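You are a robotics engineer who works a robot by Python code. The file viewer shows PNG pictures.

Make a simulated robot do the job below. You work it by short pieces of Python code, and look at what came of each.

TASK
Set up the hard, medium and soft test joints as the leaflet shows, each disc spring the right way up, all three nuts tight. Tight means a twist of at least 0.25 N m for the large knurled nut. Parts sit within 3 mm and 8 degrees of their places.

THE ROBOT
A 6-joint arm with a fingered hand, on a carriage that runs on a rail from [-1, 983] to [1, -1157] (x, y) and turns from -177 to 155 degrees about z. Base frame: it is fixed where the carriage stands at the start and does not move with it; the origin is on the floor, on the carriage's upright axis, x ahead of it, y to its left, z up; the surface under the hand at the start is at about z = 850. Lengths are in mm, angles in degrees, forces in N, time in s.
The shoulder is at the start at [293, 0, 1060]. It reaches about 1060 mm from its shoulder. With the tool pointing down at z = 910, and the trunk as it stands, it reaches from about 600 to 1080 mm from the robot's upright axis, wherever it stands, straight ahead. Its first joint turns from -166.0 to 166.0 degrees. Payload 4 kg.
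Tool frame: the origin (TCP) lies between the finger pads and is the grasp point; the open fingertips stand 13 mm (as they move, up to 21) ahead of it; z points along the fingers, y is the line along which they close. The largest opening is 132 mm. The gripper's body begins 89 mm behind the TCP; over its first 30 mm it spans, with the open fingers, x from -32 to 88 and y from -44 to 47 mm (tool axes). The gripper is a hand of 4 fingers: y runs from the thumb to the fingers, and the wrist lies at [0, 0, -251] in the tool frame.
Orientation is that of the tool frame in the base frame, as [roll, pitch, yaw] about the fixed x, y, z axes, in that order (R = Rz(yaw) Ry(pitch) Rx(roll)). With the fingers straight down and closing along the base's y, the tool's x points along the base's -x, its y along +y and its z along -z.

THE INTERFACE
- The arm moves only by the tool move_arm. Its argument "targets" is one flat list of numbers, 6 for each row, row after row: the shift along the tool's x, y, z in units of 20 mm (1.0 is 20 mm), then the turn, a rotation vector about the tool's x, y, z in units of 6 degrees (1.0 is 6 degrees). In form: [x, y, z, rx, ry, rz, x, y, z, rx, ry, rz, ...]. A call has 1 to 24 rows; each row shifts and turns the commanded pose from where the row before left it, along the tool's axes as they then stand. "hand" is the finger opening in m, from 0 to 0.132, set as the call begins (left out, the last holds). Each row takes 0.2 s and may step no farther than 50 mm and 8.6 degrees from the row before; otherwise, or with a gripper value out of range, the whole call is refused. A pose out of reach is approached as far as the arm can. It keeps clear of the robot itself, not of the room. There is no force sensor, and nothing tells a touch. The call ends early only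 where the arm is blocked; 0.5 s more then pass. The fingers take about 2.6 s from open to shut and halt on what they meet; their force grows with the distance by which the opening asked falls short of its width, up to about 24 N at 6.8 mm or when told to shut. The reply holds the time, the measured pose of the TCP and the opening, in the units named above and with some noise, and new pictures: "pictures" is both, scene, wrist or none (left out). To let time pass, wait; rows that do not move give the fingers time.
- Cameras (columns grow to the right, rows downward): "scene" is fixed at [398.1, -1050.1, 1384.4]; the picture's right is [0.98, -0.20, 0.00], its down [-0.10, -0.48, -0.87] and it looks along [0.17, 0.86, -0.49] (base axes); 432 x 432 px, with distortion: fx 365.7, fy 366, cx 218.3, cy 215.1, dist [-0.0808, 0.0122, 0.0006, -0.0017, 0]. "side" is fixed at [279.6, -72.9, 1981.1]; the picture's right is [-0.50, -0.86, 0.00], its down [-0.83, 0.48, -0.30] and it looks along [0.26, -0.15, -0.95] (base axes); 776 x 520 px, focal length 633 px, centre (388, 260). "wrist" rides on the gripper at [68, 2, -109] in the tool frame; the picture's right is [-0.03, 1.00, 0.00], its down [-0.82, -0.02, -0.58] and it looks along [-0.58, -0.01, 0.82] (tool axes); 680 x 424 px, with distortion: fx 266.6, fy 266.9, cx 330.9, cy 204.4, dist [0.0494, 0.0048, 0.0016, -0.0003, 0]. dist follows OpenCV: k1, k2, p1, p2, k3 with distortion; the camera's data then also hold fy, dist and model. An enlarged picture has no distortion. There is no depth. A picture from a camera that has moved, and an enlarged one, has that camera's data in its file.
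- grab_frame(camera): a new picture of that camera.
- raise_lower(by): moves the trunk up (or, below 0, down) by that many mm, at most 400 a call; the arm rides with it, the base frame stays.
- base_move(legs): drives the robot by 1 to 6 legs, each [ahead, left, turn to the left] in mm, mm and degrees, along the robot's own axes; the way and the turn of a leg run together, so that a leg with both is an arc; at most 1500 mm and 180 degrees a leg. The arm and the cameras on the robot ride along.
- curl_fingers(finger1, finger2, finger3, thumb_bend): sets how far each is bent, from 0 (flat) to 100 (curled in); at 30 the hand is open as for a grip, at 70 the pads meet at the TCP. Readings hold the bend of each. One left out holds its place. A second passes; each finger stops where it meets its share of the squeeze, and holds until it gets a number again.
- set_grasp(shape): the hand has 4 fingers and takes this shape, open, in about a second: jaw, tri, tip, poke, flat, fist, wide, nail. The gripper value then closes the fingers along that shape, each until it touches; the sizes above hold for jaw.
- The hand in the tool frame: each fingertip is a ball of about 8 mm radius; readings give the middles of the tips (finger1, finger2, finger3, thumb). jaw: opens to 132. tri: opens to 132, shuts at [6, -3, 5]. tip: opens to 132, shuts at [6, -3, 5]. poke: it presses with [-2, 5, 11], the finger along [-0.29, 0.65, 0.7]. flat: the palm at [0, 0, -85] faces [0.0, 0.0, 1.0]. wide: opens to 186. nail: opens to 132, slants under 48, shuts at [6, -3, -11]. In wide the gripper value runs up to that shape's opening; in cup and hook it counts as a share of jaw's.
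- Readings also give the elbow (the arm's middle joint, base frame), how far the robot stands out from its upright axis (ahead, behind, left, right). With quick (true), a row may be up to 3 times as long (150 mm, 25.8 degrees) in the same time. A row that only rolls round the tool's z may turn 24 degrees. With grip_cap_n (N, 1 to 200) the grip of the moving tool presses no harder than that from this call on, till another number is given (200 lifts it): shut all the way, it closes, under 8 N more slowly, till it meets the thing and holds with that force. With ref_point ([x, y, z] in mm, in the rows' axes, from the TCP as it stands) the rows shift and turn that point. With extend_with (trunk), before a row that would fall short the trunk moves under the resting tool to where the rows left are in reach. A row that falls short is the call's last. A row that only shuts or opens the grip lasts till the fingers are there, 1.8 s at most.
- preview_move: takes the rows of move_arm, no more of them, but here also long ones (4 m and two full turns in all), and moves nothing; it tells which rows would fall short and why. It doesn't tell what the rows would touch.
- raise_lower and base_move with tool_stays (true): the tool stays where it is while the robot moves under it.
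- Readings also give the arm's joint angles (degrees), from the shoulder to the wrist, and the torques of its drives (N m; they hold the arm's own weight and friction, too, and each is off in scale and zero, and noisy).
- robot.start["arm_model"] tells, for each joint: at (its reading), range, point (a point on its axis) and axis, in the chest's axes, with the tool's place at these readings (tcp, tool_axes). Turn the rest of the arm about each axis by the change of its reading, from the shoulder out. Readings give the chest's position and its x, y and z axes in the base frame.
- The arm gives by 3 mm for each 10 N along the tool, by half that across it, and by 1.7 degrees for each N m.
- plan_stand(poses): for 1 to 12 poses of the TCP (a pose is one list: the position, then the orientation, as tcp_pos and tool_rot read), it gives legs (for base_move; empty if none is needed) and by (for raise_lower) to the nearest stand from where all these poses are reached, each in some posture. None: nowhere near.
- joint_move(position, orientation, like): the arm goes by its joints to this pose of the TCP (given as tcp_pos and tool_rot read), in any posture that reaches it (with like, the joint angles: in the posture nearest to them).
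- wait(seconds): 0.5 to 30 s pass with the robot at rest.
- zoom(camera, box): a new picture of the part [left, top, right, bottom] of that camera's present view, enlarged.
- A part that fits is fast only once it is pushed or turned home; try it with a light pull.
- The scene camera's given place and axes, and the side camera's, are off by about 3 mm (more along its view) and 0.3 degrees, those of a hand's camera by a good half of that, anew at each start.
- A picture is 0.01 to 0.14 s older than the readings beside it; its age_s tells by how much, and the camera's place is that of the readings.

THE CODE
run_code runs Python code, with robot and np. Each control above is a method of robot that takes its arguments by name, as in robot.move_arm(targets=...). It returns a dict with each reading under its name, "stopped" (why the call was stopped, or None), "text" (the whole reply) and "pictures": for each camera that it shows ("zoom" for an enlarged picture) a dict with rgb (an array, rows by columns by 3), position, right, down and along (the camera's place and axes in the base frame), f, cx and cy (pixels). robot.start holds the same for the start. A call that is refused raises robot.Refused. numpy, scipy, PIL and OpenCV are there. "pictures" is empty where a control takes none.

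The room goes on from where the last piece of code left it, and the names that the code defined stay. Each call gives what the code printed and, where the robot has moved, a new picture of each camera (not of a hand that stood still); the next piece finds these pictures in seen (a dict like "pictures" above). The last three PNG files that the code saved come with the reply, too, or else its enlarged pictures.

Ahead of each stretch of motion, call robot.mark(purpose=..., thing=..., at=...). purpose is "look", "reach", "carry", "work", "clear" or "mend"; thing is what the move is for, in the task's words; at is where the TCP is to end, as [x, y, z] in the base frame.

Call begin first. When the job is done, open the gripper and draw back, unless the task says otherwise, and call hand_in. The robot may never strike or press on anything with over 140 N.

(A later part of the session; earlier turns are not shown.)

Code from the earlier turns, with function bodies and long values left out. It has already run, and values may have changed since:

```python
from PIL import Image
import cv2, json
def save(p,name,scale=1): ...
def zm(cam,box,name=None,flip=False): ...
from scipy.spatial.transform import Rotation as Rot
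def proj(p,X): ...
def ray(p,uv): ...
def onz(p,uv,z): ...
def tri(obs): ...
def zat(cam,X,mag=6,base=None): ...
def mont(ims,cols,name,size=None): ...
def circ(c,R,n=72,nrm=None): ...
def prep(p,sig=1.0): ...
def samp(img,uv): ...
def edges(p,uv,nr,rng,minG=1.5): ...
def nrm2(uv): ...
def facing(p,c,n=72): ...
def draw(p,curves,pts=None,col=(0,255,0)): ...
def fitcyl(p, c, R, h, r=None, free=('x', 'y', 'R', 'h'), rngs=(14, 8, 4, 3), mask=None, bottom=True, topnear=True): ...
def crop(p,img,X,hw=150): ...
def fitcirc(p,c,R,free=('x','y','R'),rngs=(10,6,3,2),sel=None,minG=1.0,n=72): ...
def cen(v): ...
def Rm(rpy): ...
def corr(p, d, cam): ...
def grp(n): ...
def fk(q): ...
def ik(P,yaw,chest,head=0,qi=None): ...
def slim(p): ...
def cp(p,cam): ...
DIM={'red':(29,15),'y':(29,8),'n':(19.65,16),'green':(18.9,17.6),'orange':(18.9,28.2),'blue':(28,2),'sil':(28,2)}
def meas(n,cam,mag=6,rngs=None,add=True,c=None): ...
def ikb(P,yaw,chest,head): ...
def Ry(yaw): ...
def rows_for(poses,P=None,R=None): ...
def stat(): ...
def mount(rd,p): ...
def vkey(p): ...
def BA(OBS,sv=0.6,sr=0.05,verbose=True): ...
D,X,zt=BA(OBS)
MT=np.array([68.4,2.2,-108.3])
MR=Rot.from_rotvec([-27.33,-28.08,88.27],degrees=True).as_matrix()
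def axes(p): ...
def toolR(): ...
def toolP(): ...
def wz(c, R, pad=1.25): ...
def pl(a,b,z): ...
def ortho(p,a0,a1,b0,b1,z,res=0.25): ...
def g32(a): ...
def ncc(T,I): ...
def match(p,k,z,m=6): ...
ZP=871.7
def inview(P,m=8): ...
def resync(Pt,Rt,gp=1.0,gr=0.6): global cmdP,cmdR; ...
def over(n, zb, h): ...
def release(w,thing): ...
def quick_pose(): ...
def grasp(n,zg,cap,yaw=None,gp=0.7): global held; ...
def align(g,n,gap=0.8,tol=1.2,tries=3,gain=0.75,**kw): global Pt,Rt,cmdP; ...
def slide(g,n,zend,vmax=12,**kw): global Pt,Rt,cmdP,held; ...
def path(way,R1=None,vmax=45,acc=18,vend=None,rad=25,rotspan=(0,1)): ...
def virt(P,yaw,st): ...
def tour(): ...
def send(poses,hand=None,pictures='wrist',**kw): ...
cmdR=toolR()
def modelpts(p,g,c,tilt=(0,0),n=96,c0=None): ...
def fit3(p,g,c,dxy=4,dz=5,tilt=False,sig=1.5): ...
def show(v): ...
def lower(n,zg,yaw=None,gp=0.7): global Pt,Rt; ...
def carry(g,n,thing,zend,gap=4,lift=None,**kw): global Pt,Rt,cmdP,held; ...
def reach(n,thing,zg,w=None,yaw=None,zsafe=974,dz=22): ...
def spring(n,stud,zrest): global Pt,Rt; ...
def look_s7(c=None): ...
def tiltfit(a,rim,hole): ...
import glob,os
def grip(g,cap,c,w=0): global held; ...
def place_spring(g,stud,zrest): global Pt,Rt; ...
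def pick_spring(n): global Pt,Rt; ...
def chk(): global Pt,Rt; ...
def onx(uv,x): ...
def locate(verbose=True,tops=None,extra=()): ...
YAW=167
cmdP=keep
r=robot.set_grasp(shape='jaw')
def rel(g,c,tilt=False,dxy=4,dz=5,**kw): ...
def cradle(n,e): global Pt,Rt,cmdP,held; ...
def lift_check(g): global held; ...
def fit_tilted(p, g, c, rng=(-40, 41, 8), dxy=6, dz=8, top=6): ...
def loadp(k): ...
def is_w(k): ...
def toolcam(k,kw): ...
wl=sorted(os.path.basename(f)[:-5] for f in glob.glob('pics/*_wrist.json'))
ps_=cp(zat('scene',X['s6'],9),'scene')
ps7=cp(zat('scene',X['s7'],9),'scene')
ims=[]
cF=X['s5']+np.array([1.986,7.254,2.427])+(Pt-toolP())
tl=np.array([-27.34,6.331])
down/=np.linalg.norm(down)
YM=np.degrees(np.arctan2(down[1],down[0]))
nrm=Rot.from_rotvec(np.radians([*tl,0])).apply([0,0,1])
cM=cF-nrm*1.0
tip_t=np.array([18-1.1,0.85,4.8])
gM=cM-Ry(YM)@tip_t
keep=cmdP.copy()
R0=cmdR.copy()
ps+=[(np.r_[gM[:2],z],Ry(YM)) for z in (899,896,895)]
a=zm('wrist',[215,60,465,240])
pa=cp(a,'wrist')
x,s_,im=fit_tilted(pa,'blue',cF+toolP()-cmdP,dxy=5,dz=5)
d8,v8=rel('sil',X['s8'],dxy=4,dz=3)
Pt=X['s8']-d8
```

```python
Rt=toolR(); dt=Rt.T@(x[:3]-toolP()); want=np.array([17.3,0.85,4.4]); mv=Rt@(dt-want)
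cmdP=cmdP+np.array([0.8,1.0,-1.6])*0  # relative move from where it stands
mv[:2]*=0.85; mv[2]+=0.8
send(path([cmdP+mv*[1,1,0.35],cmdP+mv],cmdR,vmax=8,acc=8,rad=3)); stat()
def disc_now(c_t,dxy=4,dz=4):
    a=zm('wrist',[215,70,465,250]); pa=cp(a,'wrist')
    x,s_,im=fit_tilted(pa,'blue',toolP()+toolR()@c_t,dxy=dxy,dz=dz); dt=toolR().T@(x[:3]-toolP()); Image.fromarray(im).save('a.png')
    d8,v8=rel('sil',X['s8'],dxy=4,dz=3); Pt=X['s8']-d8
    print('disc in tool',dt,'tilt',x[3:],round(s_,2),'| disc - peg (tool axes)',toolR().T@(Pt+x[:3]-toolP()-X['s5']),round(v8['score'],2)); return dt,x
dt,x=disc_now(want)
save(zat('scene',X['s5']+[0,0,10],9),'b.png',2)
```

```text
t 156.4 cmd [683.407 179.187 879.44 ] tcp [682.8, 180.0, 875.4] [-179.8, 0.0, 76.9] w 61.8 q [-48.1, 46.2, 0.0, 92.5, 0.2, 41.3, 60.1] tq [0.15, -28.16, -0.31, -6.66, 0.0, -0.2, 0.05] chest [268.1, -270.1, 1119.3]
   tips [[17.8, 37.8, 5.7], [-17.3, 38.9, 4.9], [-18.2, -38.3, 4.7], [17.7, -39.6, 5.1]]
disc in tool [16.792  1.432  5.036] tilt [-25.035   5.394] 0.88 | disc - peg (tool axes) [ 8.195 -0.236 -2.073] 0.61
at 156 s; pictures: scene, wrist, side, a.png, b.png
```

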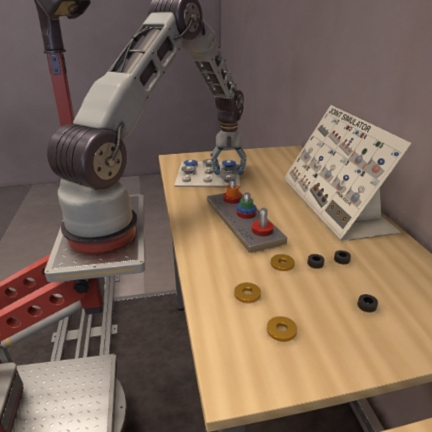

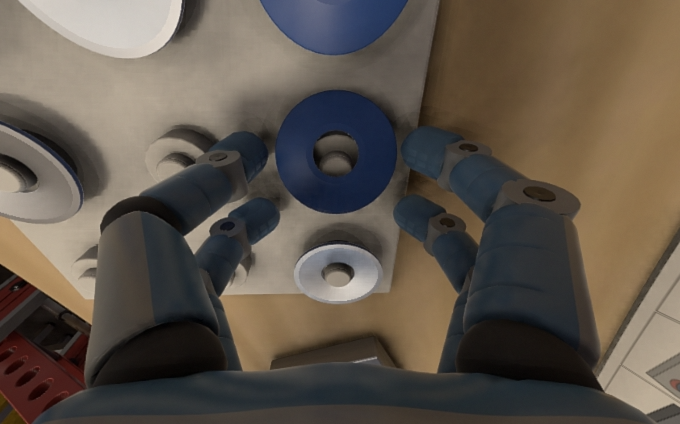

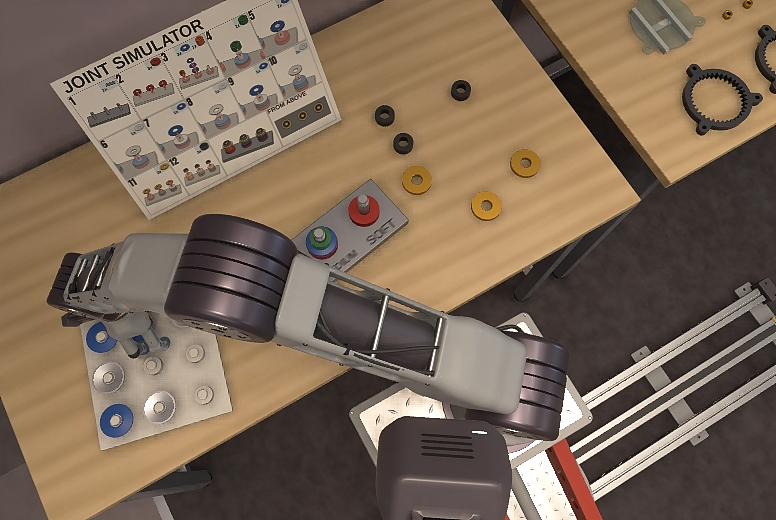

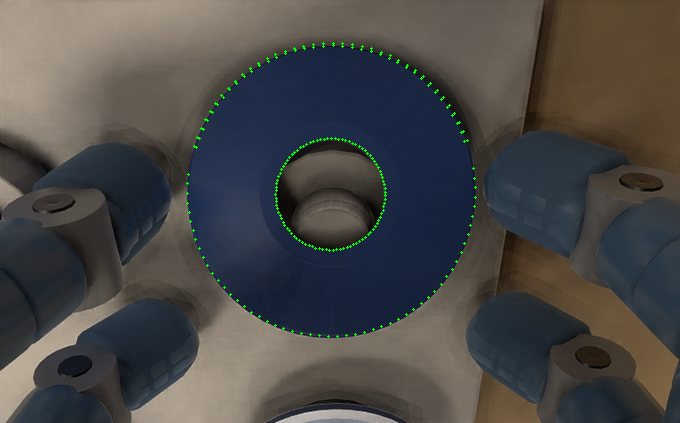

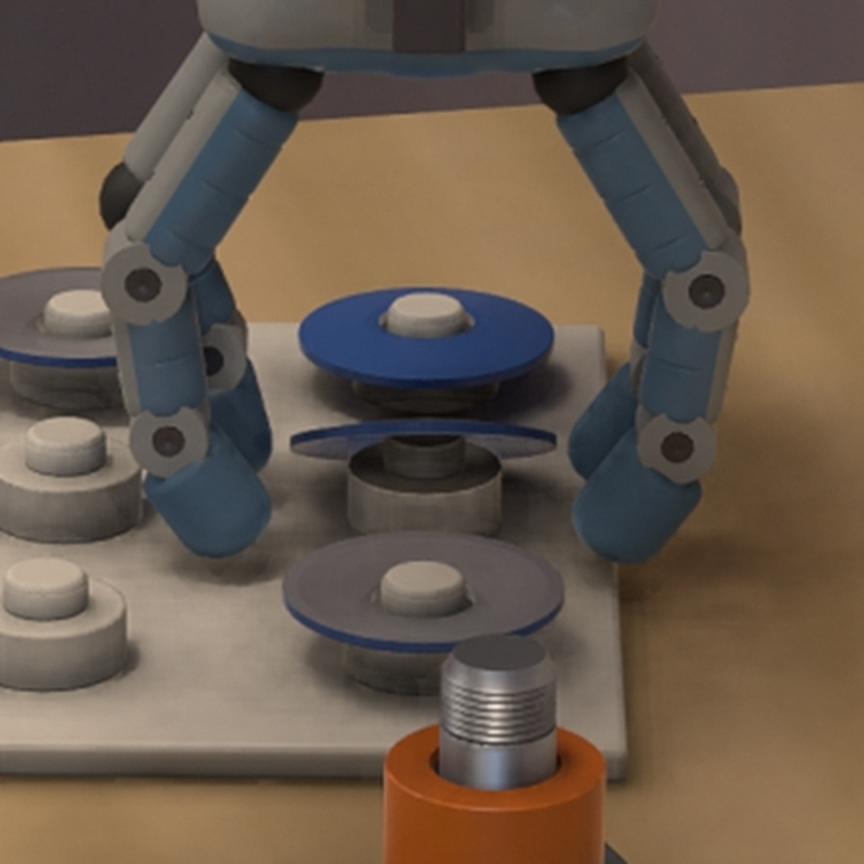

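```python
pz=zat('scene',X['s5']+[0,4,3],14); save(pz,'c.png',2)
send([(cmdP.copy(),cmdR)],hand=51,grip_cap_n=5); stat()
dt,x=disc_now(dt,3,3)
assert np.linalg.norm(dt-want)<3.5
ux=cmdR[:,0]; p0=cmdP.copy()
send([(p0+[0,0,2]-ux*0.7,cmdR),(p0+[0,0,3.8]-ux*3,cmdR),(p0+[0,0,4]-ux*6,cmdR),(p0+[0,0,3.5]-ux*8.2,cmdR)]); stat()
dt,x=disc_now(dt,4,4)
save(zat('scene',X['s5']+[0,0,10],9),'b.png',2)
```

```text
t 157.5 cmd [683.407 179.187 879.44 ] tcp [682.9, 180.0, 875.7] [-179.8, -0.1, 76.9] w 47.5 q [-48.1, 46.2, 0.0, 92.5, 0.2, 41.3, 60.1] tq [0.25, -28.13, -0.38, -6.1, 0.08, -0.18, 0.02] chest [268.1, -270.1, 1119.3]
   tips [[18.5, 32.9, 4.8], [-17.5, 27.2, 4.1], [-17.9, -26.7, 4.7], [17.4, -33.3, 5.5]]
disc in tool [16.629  1.018  5.455] tilt [-24.889   4.792] 0.85 | disc - peg (tool axes) [ 8.086 -0.635 -2.051] 0.61
t 158.7 cmd [681.557 171.198 882.94 ] tcp [682.2, 170.3, 880.6] [-179.8, -0.1, 76.9] w 50.3 q [-47.7, 45.1, 0.0, 94.1, 0.2, 40.9, 59.7] tq [0.45, -27.5, -0.03, -6.38, 0.04, -0.22, -0.01] chest [268.1, -270.1, 1119.3]
   tips [[17.6, 33.4, 6.1], [-18.0, 31.9, 5.2], [-18.5, -31.1, 5.0], [18.0, -34.2, 5.7]]
disc in tool [16.896  0.956  6.553] tilt [-16.714   4.59 ] 0.85 | disc - peg (tool axes) [-0.368 -0.15  -5.162] 0.61
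at 159 s; pictures: scene, wrist, side, c.png, a.png, b.png
```

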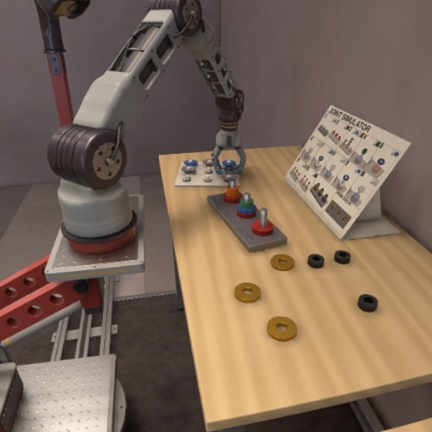

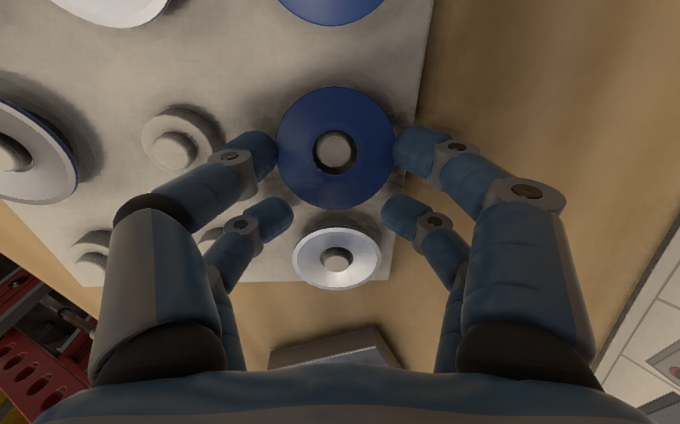

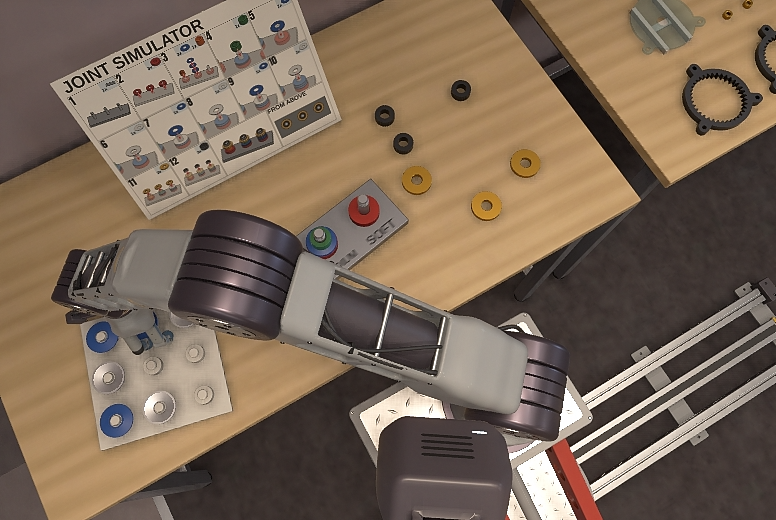

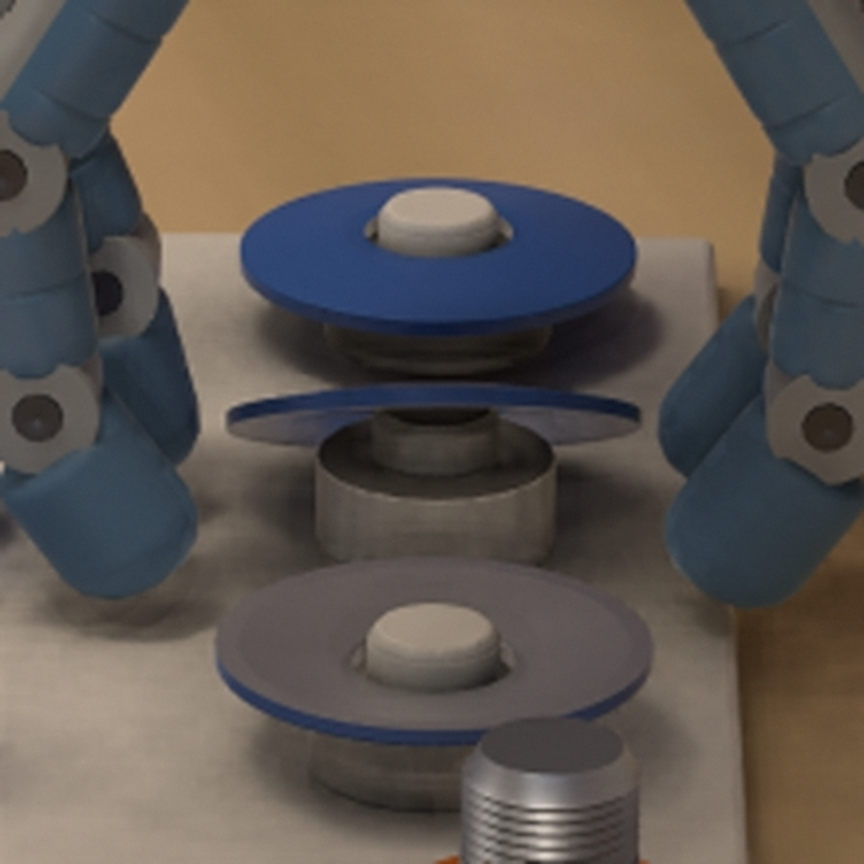

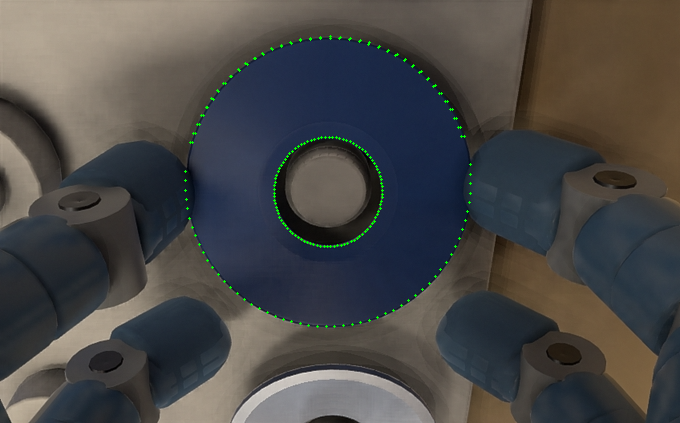

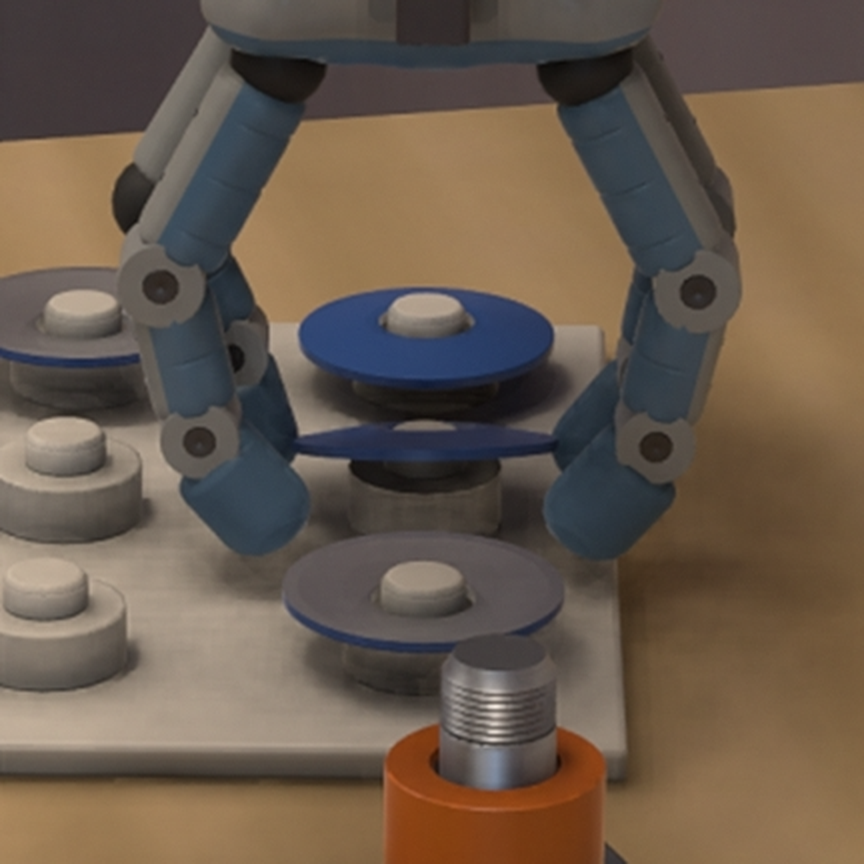

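```python
p0=cmdP.copy()
send([(p0+[0,0,-2.2],cmdR),(p0+[0,0,-4.2],cmdR)],pictures='none')
send([(cmdP.copy(),cmdR)],hand=61); stat()
dt,x=disc_now(dt,4,4)
save(zat('scene',X['s5']+[0,0,10],9),'b.png',2)
```

```text
t 160.7 cmd [681.557 171.198 878.74 ] tcp [682.3, 170.0, 875.3] [-179.8, 0.0, 76.9] w 60.7 q [-47.6, 45.5, 0.0, 94.3, 0.2, 40.3, 59.6] tq [0.45, -27.64, -0.16, -6.59, 0.04, -0.19, 0.01] chest [268.1, -270.1, 1119.3]
   tips [[18.7, 37.5, 5.8], [-18.0, 37.7, 5.4], [-17.9, -38.3, 4.2], [18.2, -38.8, 6.8]]
disc in tool [16.44   0.923  7.367] tilt [ 1.12  -0.183] 0.85 | disc - peg (tool axes) [-1.697 -0.054  0.663] 0.61
at 161 s; pictures: scene, wrist, side, a.png, b.png
```

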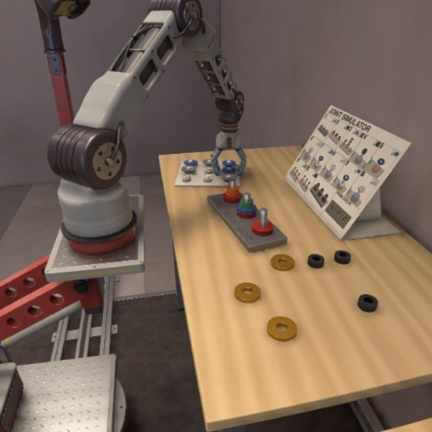

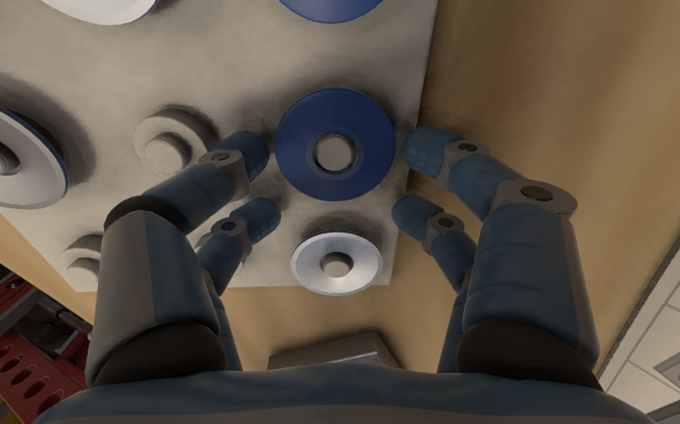

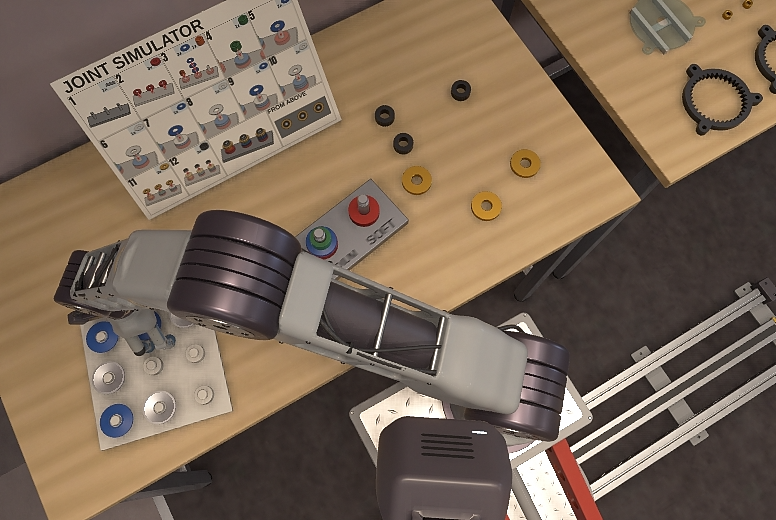

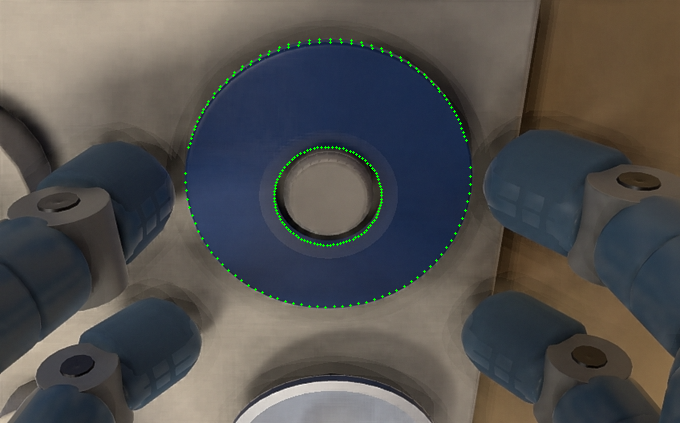

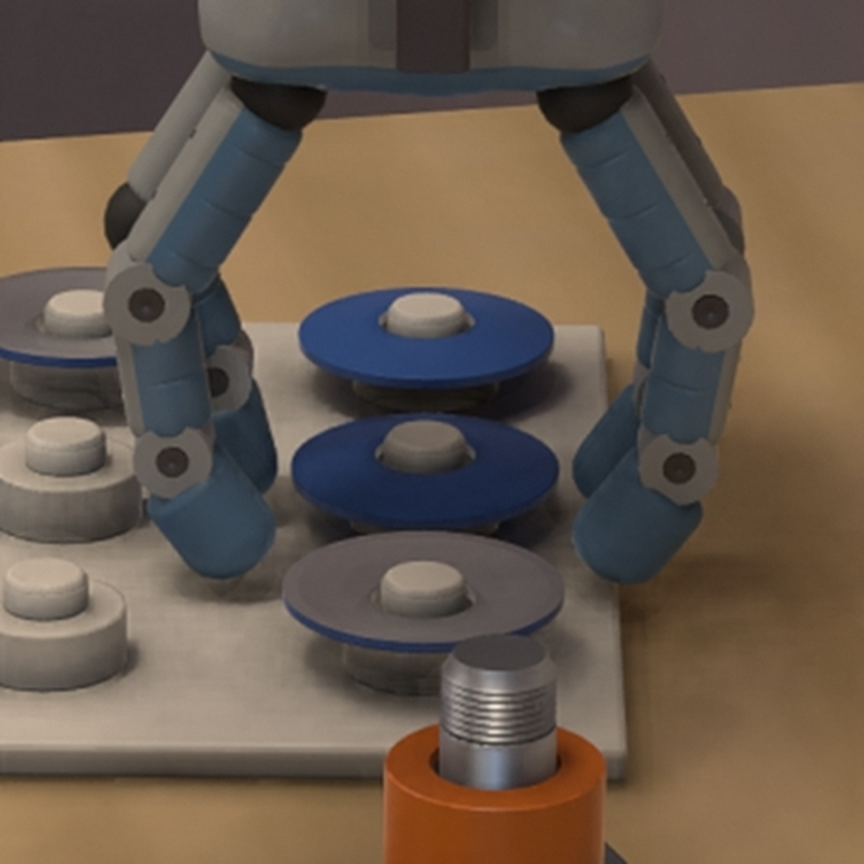

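```python
d,v=rel('blue',toolP()+toolR()@dt,dxy=2,dz=3); dt=toolR().T@d; print(dt,show(v))
pz=cp(zat('scene',X['s5']+[0,0,0],16),'scene')
vs=fit3(pz,'blue',X['s5']+[-0.4,-1.6,0],dxy=2,dz=0); cS=onz(pz,proj(pz,cen(vs))[0],X['s5'][2]); print(cS-X['s5'])
TP=cS-d; Rt=toolR(); a=cv2.resize(np.ascontiguousarray(pz['rgb']),None,fx=3,fy=3,interpolation=cv2.INTER_CUBIC)
for sx in(18-1.1,-18-1.1):
  for sy in(-1,1):
    for z in (2,4,6,8,10):
        u=(proj(pz,TP+Rt@np.array([sx,sy*30.4+0.85,z]))[0]+.5)*3-.5
        cv2.circle(a,(int(u[0]),int(u[1])),2,(255,255,0) if z!=6 else (255,0,0),-1)
Image.fromarray(a).save('a.png')
```

```text
[16.338  1.034  7.374] {'x': 686.4, 'y': 184.74, 'z': 868.37, 'tx': 0.0, 'ty': -0.0, 'score': 0.84, 'rms': 0.13, 'n': 138.0}
[-0.716 -3.586  0.   ]
at 161 s; pictures: a.png
```

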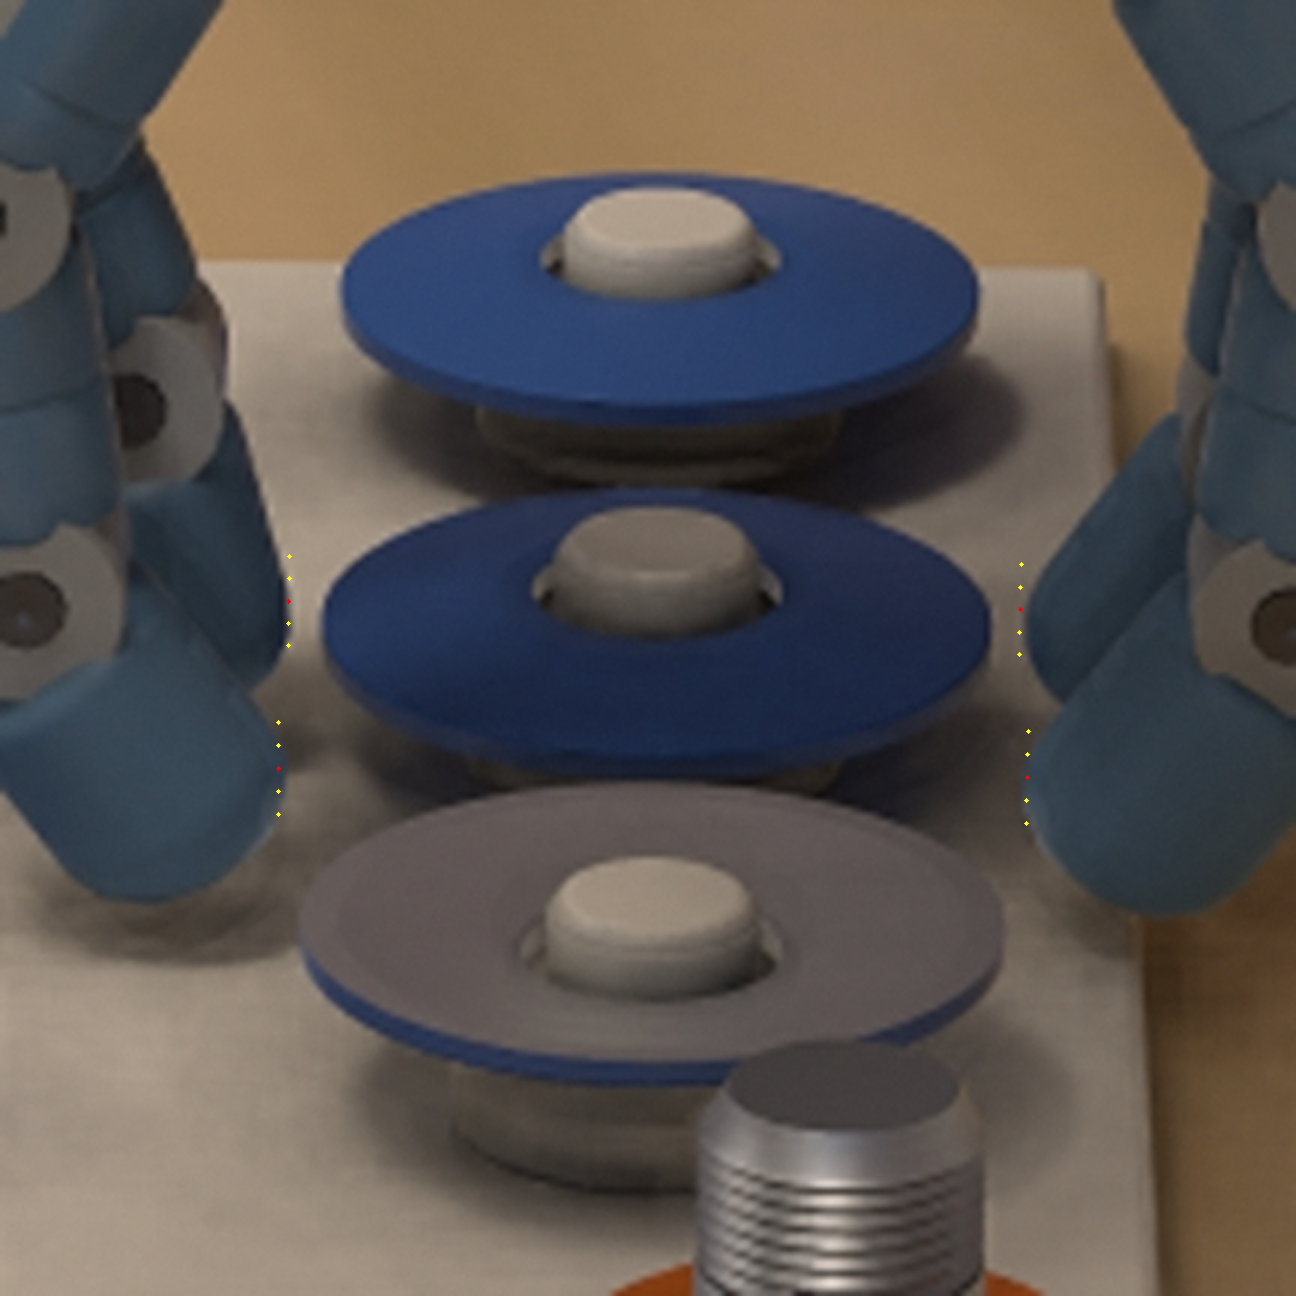

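```python
ZS=6.3; want=np.array([-1.2,0.9,ZS])
def settle_on(g,c_t,tolxy=1.0,tolz=0.6,tries=3):
    # small corrections until the part sits at `want` in the hand
    global cmdP
    for i in range(tries+1):
        d,v=rel(g,toolP()+toolR()@c_t,dxy=3,dz=3); c_t=toolR().T@d; e=c_t-want; print('  part in hand',c_t,round(v['score'],2)); Image.fromarray(v['img']).save('rel.png')
        if (np.linalg.norm(e[:2])<tolxy and abs(e[2])<tolz) or i==tries: return c_t
        mv=toolR()@(e*np.array([0.75,0.75,0.8])); send([(cmdP+mv,cmdR)]); c_t=want.copy()
robot.mark(purpose='reach',thing='disc spring',at=list(X['s5']+[0,0,ZS]))
mv=toolR()@(dt-want)
send(path([cmdP+mv*[0.97,0.97,1]],cmdR,vmax=7,acc=6))
c_t=settle_on('blue',want)
```

```text
part in hand [-1.951  2.301  7.211] 0.81
  part in hand [-0.948  0.229  6.172] 0.81
at 163 s; pictures: scene, wrist, side, rel.png
```

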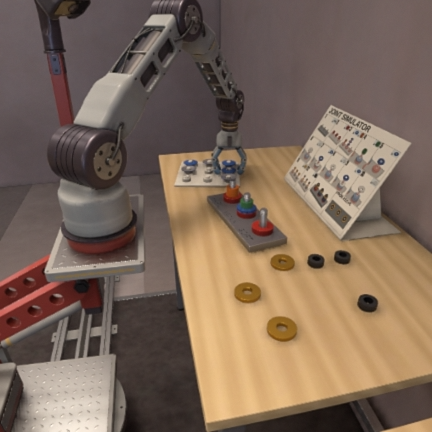

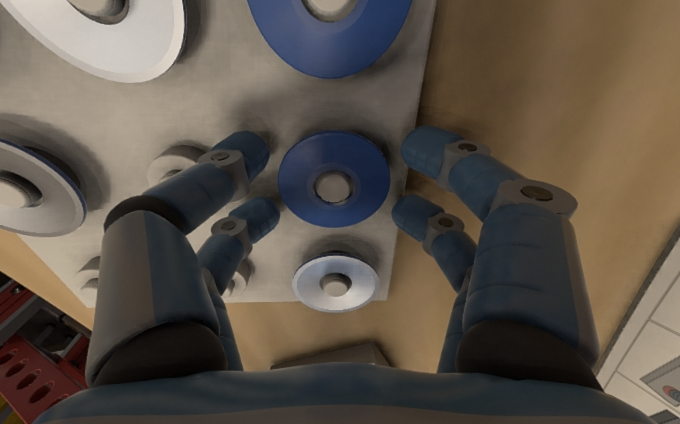

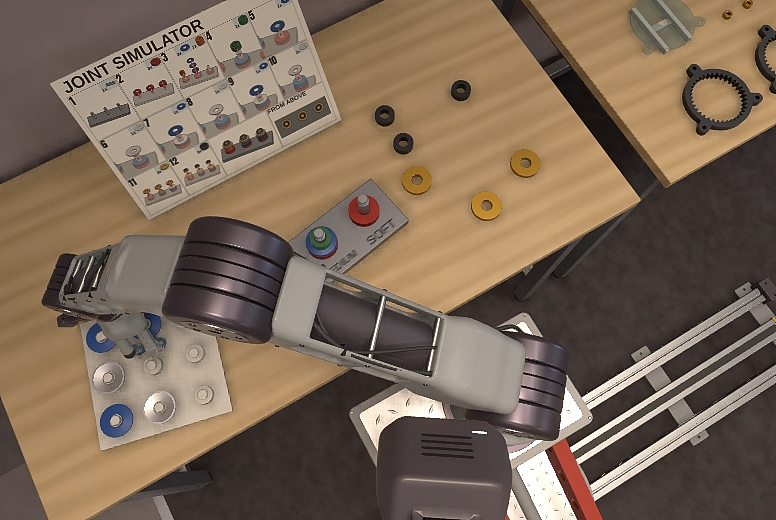

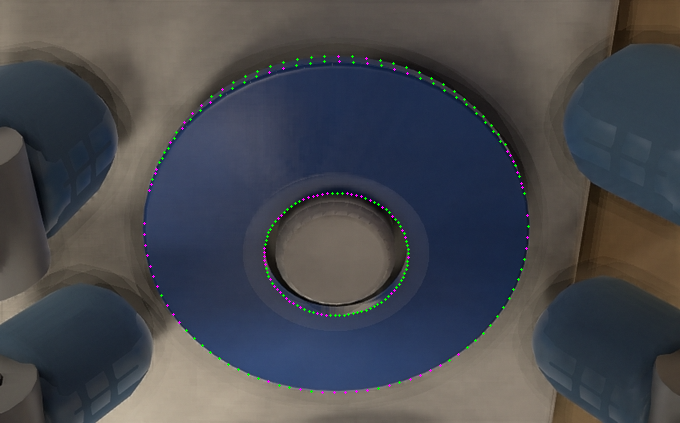

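```python
def held_now(g,c_t,name='rel.png'):
    R,h=DIM[g]; c=toolP()+toolR()@c_t; p=wz(c,R,1.3); v=fit3(p,g,c,3,3,tilt=True)
    x,s_,im=fit_tilted(p,g,cen(v),rng=(-14,14),dxy=2.5,dz=3)
    h1=toolR().T@(cen(v)-toolP()); Image.fromarray(v['img']).save(name)
    print('  held',h1,'tilt',round(v['tx'],1),round(v['ty'],1),'score',round(v['score'],2),'| wide search',toolR().T@(x[:3]-toolP()),x[3:],round(s_,2),'w',r['gripper_width'])
    return h1,max(np.hypot(*x[3:]),np.hypot(v['tx'],v['ty'])),v['score']
send([(cmdP.copy(),cmdR)],hand=37,grip_cap_n=7.5); stat()
held,tl,s_=held_now('blue',c_t)
save(zat('scene',X['s5']+[0,0,5],10),'b.png',2)
```

```text
t 164.0 cmd [686.435 186.955 876.956] tcp [686.4, 187.7, 874.6] [-179.8, 0.0, 76.9] w 41.7 q [-48.4, 47.1, 0.0, 90.9, 0.2, 42.0, 60.4] tq [0.34, -28.19, -0.43, -6.68, 0.05, -0.24, 0.0] chest [268.1, -270.1, 1119.3]
   tips [[17.7, 27.6, 3.2], [-17.7, 25.9, 3.7], [-17.9, -26.8, 4.0], [17.5, -28.4, 4.7]]
  held [-0.57   0.516  5.176] tilt 0.7 0.0 score 0.68 | wide search [-1.567  0.511  8.165] [-1.558  0.283] 0.69 w 41.7
at 164 s; pictures: scene, wrist, side, rel.png, b.png
```

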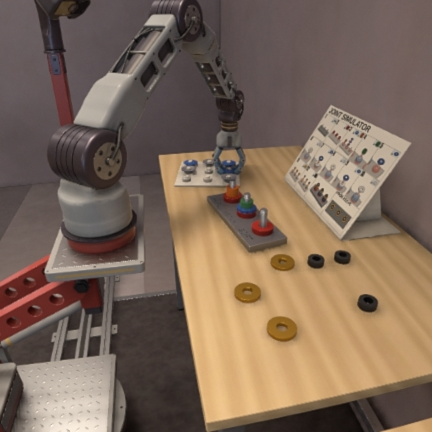

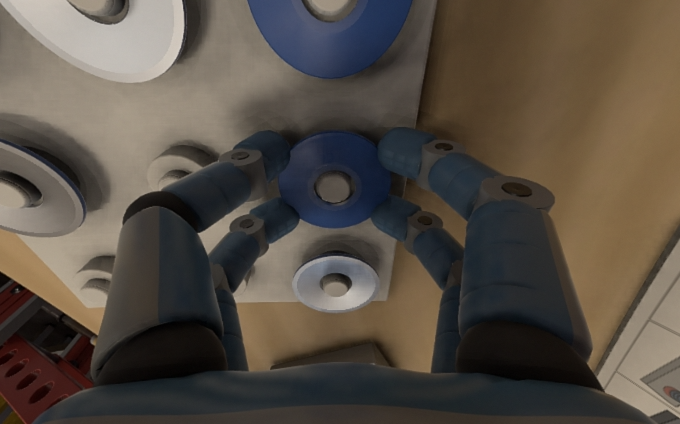

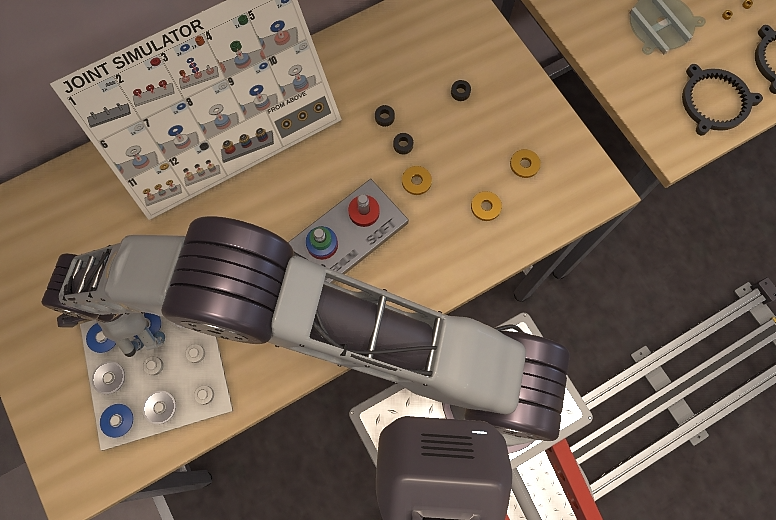

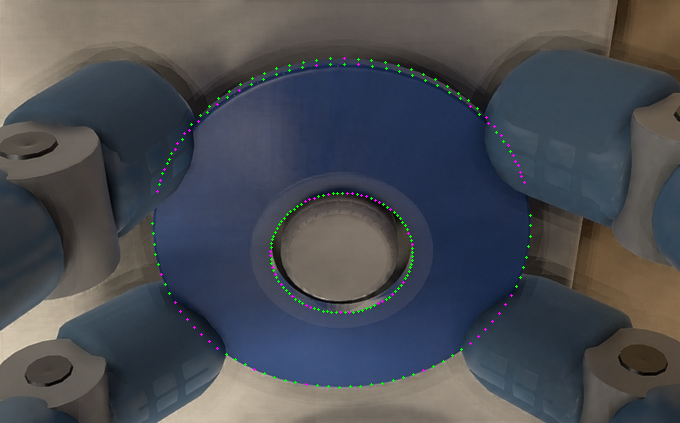

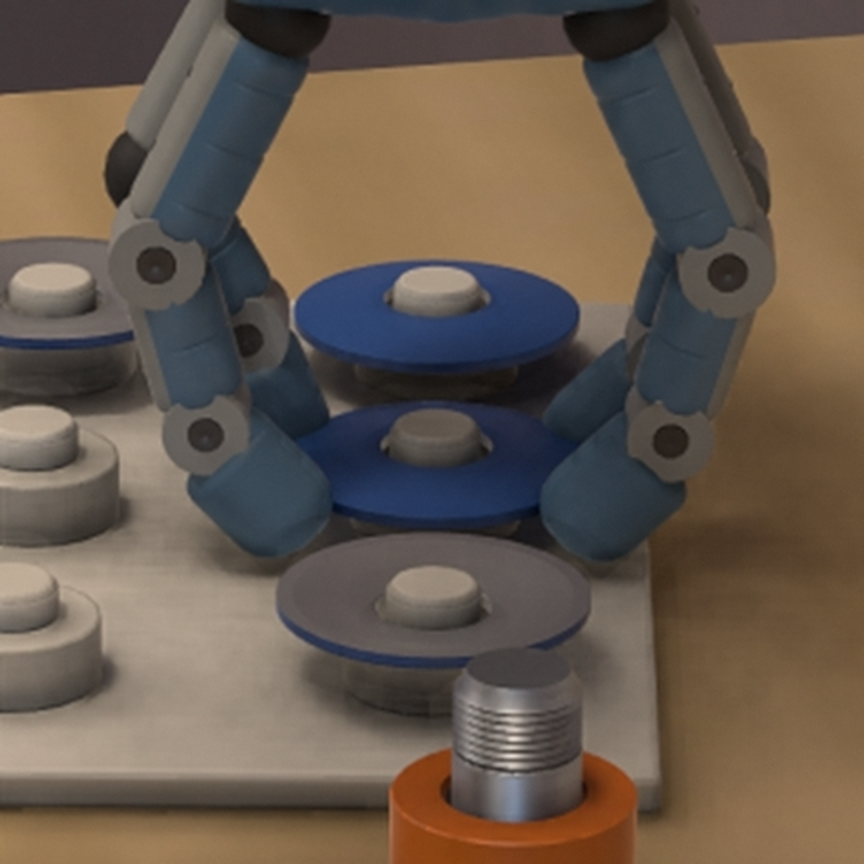

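```python
def inhand(g,c_t,name='rel.png'):
    # image-plane place at fixed depth, and free-depth fit
    R,h=DIM[g]; c=toolP()+toolR()@c_t; p=wz(c,R,1.3); v0=fit3(p,g,c,3,0); v=fit3(p,g,c,3,2)
    a=toolR().T@(cen(v0)-toolP()); o=toolR().T@(p['position']-toolP()); a=o+(a-o)*(c_t[2]-o[2])/(a[2]-o[2])
    b=toolR().T@(cen(v)-toolP()); t=fit3(p,g,cen(v),1,1,tilt=True); Image.fromarray(v['img']).save(name)
    print('  in hand: at fixed depth',a,'free',b,'tilt',round(t['tx'],1),round(t['ty'],1),'score',round(v['score'],2),'w',r['gripper_width'])
    return a,b,v['score'],np.hypot(t['tx'],t['ty'])
a0,b0,s0,t0=inhand('blue',want)
robot.mark(purpose='carry',thing='disc spring',at=list(X['soft']*[1,1,0]+[0,0,897]))
send([(cmdP+[0,0,z],cmdR) for z in (1.5,4,7.5,11)]); stat()
a1,b1,s1,t1=inhand('blue',want,'rel2.png')
save(zat('scene',X['s5']+[0,0,12],10),'b.png',2)
```

```text
in hand: at fixed depth [-1.184  0.56   6.3  ] free [-0.875  0.561  5.791] tilt 0.7 0.0 score 0.69 w 41.7
t 165.2 cmd [686.435 186.955 887.956] tcp [686.9, 186.8, 885.1] [-179.8, -0.1, 76.9] w 41.7 q [-48.3, 46.2, 0.0, 90.8, 0.2, 43.0, 60.4] tq [0.49, -29.08, -0.21, -6.97, 0.01, -0.14, 0.08] chest [268.1, -270.1, 1119.3]
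   tips [[17.7, 27.6, 3.2], [-17.7, 25.9, 3.7], [-17.9, -26.8, 4.0], [17.5, -28.4, 4.7]]
  in hand: at fixed depth [-1.156  0.681  6.3  ] free [-0.874  0.682  5.838] tilt 0.8 0.3 score 0.72 w 41.7
at 165 s; pictures: scene, wrist, side, rel.png, rel2.png, b.png
```

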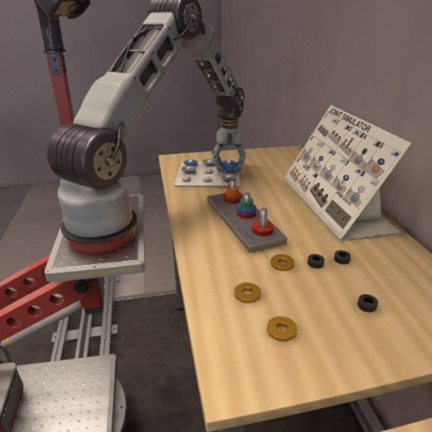

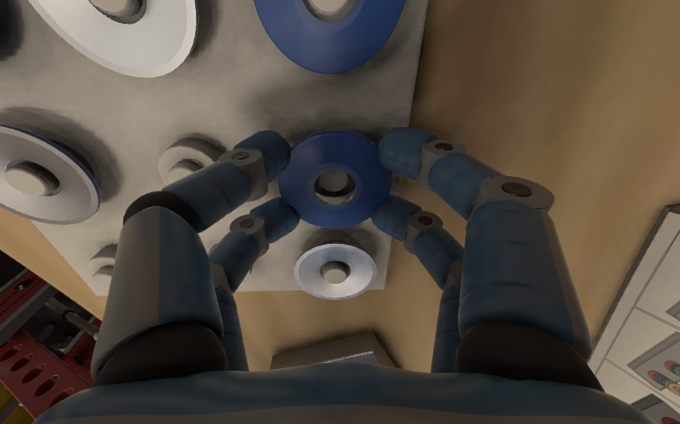

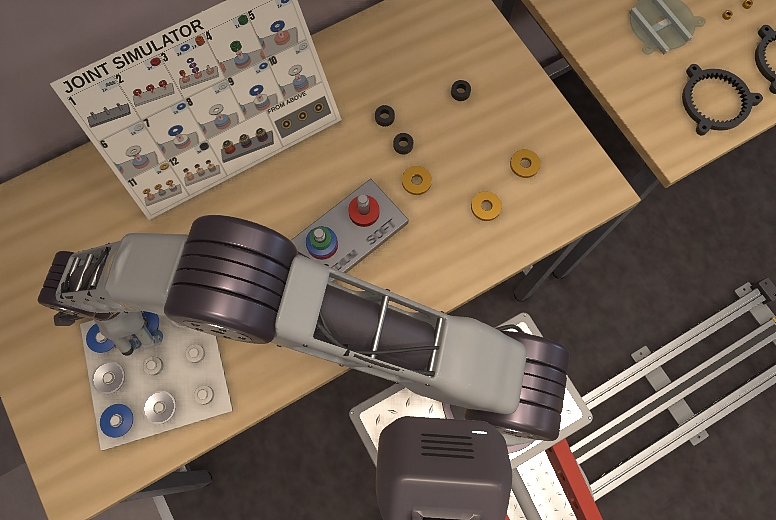

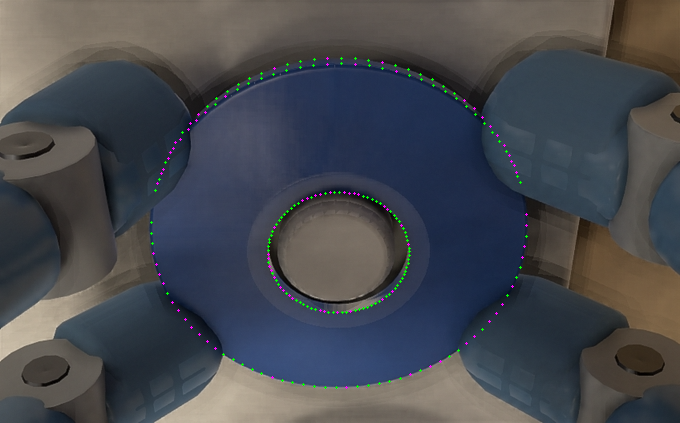

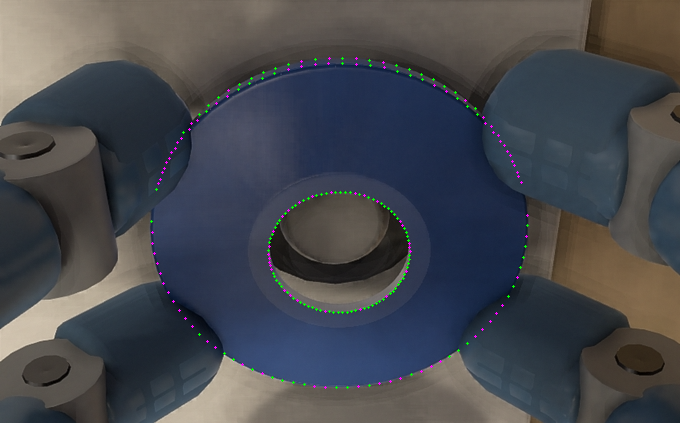

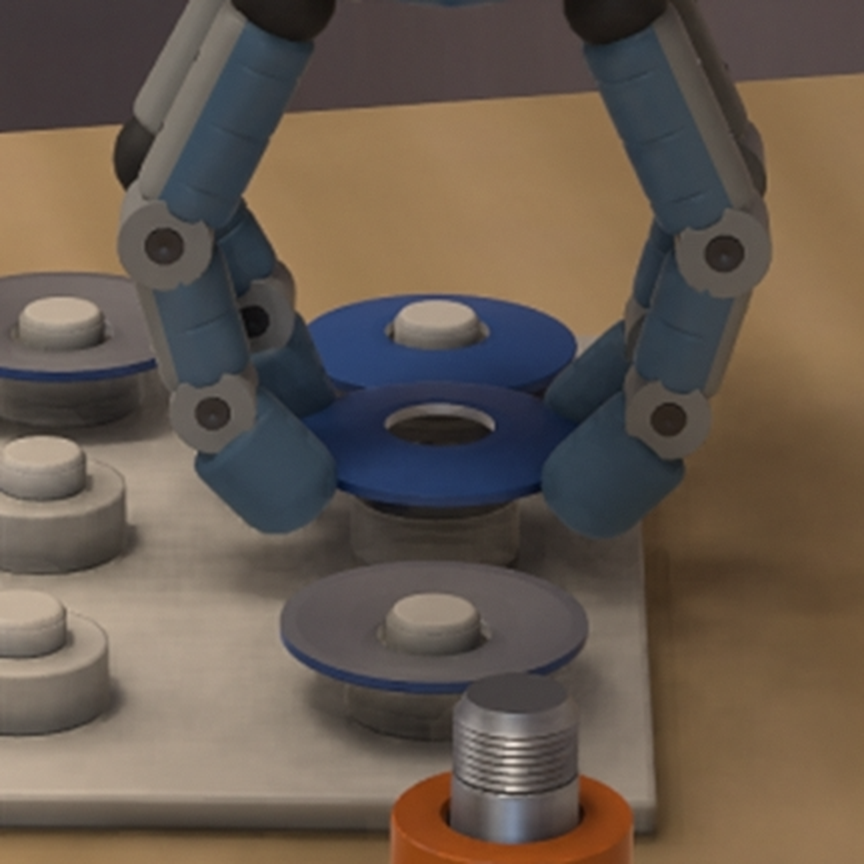

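```python
def carry_spring(g,n,zend):
    global held,Pt,Rt,cmdP
    h=DIM[g][1]; robot.mark(purpose='carry',thing='disc spring',at=list(over(n,zend,h)))
    hov=over(n,X[n][2]+(3 if g=='blue' else 4.5),h); zs=max(hov[2]+22,972)
    send(path([np.r_[cmdP[:2],zs],np.r_[hov[:2],zs],hov],Ry(YAW),vmax=38,acc=9,rad=[80,20],rotspan=(0.12,0.85))); stat()
    a,b,s_,t=inhand(g,held); assert s_>0.5 and t<5 and np.linalg.norm(a-held)<1.5, 'lost'
    held=(a+b)/2
    Pt,Rt=locate(); err=Pt+Rt@(held+[0,0,h])-X[n]; print('off cmd',Pt-cmdP,'underside - stud top',err)
    return err
def put_spring(g,stud,zrest):
    global Pt,Rt
    err=align(g,stud,gap=-1.0 if g=='blue' else 1.0,tol=0.8,gain=0.8)
    assert np.linalg.norm(err[:2])<1.0
    e=slide(g,stud,zrest+(4 if g=='blue' else 2.5)); assert np.linalg.norm(e)<2.5
    resync(Pt,Rt,0.3,0.3)
    release(57,'disc spring')
    d,v=rel(g,np.r_[X[stud][:2],zrest+DIM[g][1]]+toolP()-Pt,dxy=2,dz=3); print('lying at',Pt+d-np.r_[X[stud][:2],ZP],show(v))
held=(a1+b1)/2
resync(quick_pose()[0]+[0,0,0.4],toolR(),0.7,0.3)
err=carry_spring('blue','soft',ZP+15)
put_spring('blue','soft',ZP+15)
save(zat('scene',np.r_[X['soft'][:2],900],9),'b.png',2)
```

```text
t 169.7 cmd [ 678.149 -254.951  948.038] tcp [676.3, -254.4, 947.2] [-179.7, -0.2, 166.6] w 41.4 q [-3.2, 20.2, 0.0, 129.5, -0.3, 30.5, -74.1] tq [0.17, -17.73, -0.23, -5.0, -0.07, -0.23, 0.08] chest [268.1, -270.1, 1119.3]
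   tips [[17.7, 27.6, 3.2], [-17.7, 25.9, 3.7], [-17.9, -26.8, 4.0], [17.5, -28.4, 4.7]]
  in hand: at fixed depth [-1.047  0.677  6.069] free [-0.904  0.678  5.834] tilt -0.3 0.8 score 0.76 w 41.4
locate ['t0', 't1', 'med'] shift [-0.24   0.323 -0.011] sd [0.184 0.199 0.18 ] res 0.2
off cmd [-2.702  0.083  0.098] underside - stud top [-2.75   0.061  3.213]
locate ['t0', 't1', 'med'] shift [-0.192  0.306 -1.092] sd [0.176 0.2   0.187] res 0.4
  moved [ 2.2   -0.049 -2.73 ] -> underside - stud top [-0.506 -0.271  0.06 ] [-179.7, -0.2, 166.6]
t 172.1 cmd [ 678.189 -254.956  898.651] tcp [679.2, -255.9, 898.6] [-179.7, -0.3, 166.6] w 41.1 q [-3.1, 26.7, 0.0, 130.0, -0.4, 23.5, -74.1] tq [0.19, -20.14, -0.2, -4.67, -0.06, -0.31, 0.02] chest [267.3, -270.1, 1118.6]
   tips [[18.3, 27.2, 5.0], [-17.8, 25.5, 4.6], [-18.1, -26.7, 5.6], [19.2, -28.5, 5.6]]
locate ['t0', 't1'] shift [ 0.985  0.533 -0.393] sd [0.174 0.194 0.499] res 0.1
held [-1.053  0.335  6.316] slip [-0.078 -0.342  0.364] underside - aim [ 0.813 -0.594  0.634]
lying at [-0.105 -0.011 16.65 ] {'x': 678.19, 'y': -255.08, 'z': 888.74, 'tx': 0.0, 'ty': 0.0, 'score': 0.66, 'rms': 0.12, 'n': 113.0}
at 174 s; pictures: scene, wrist, side, rel.png, b.png
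```

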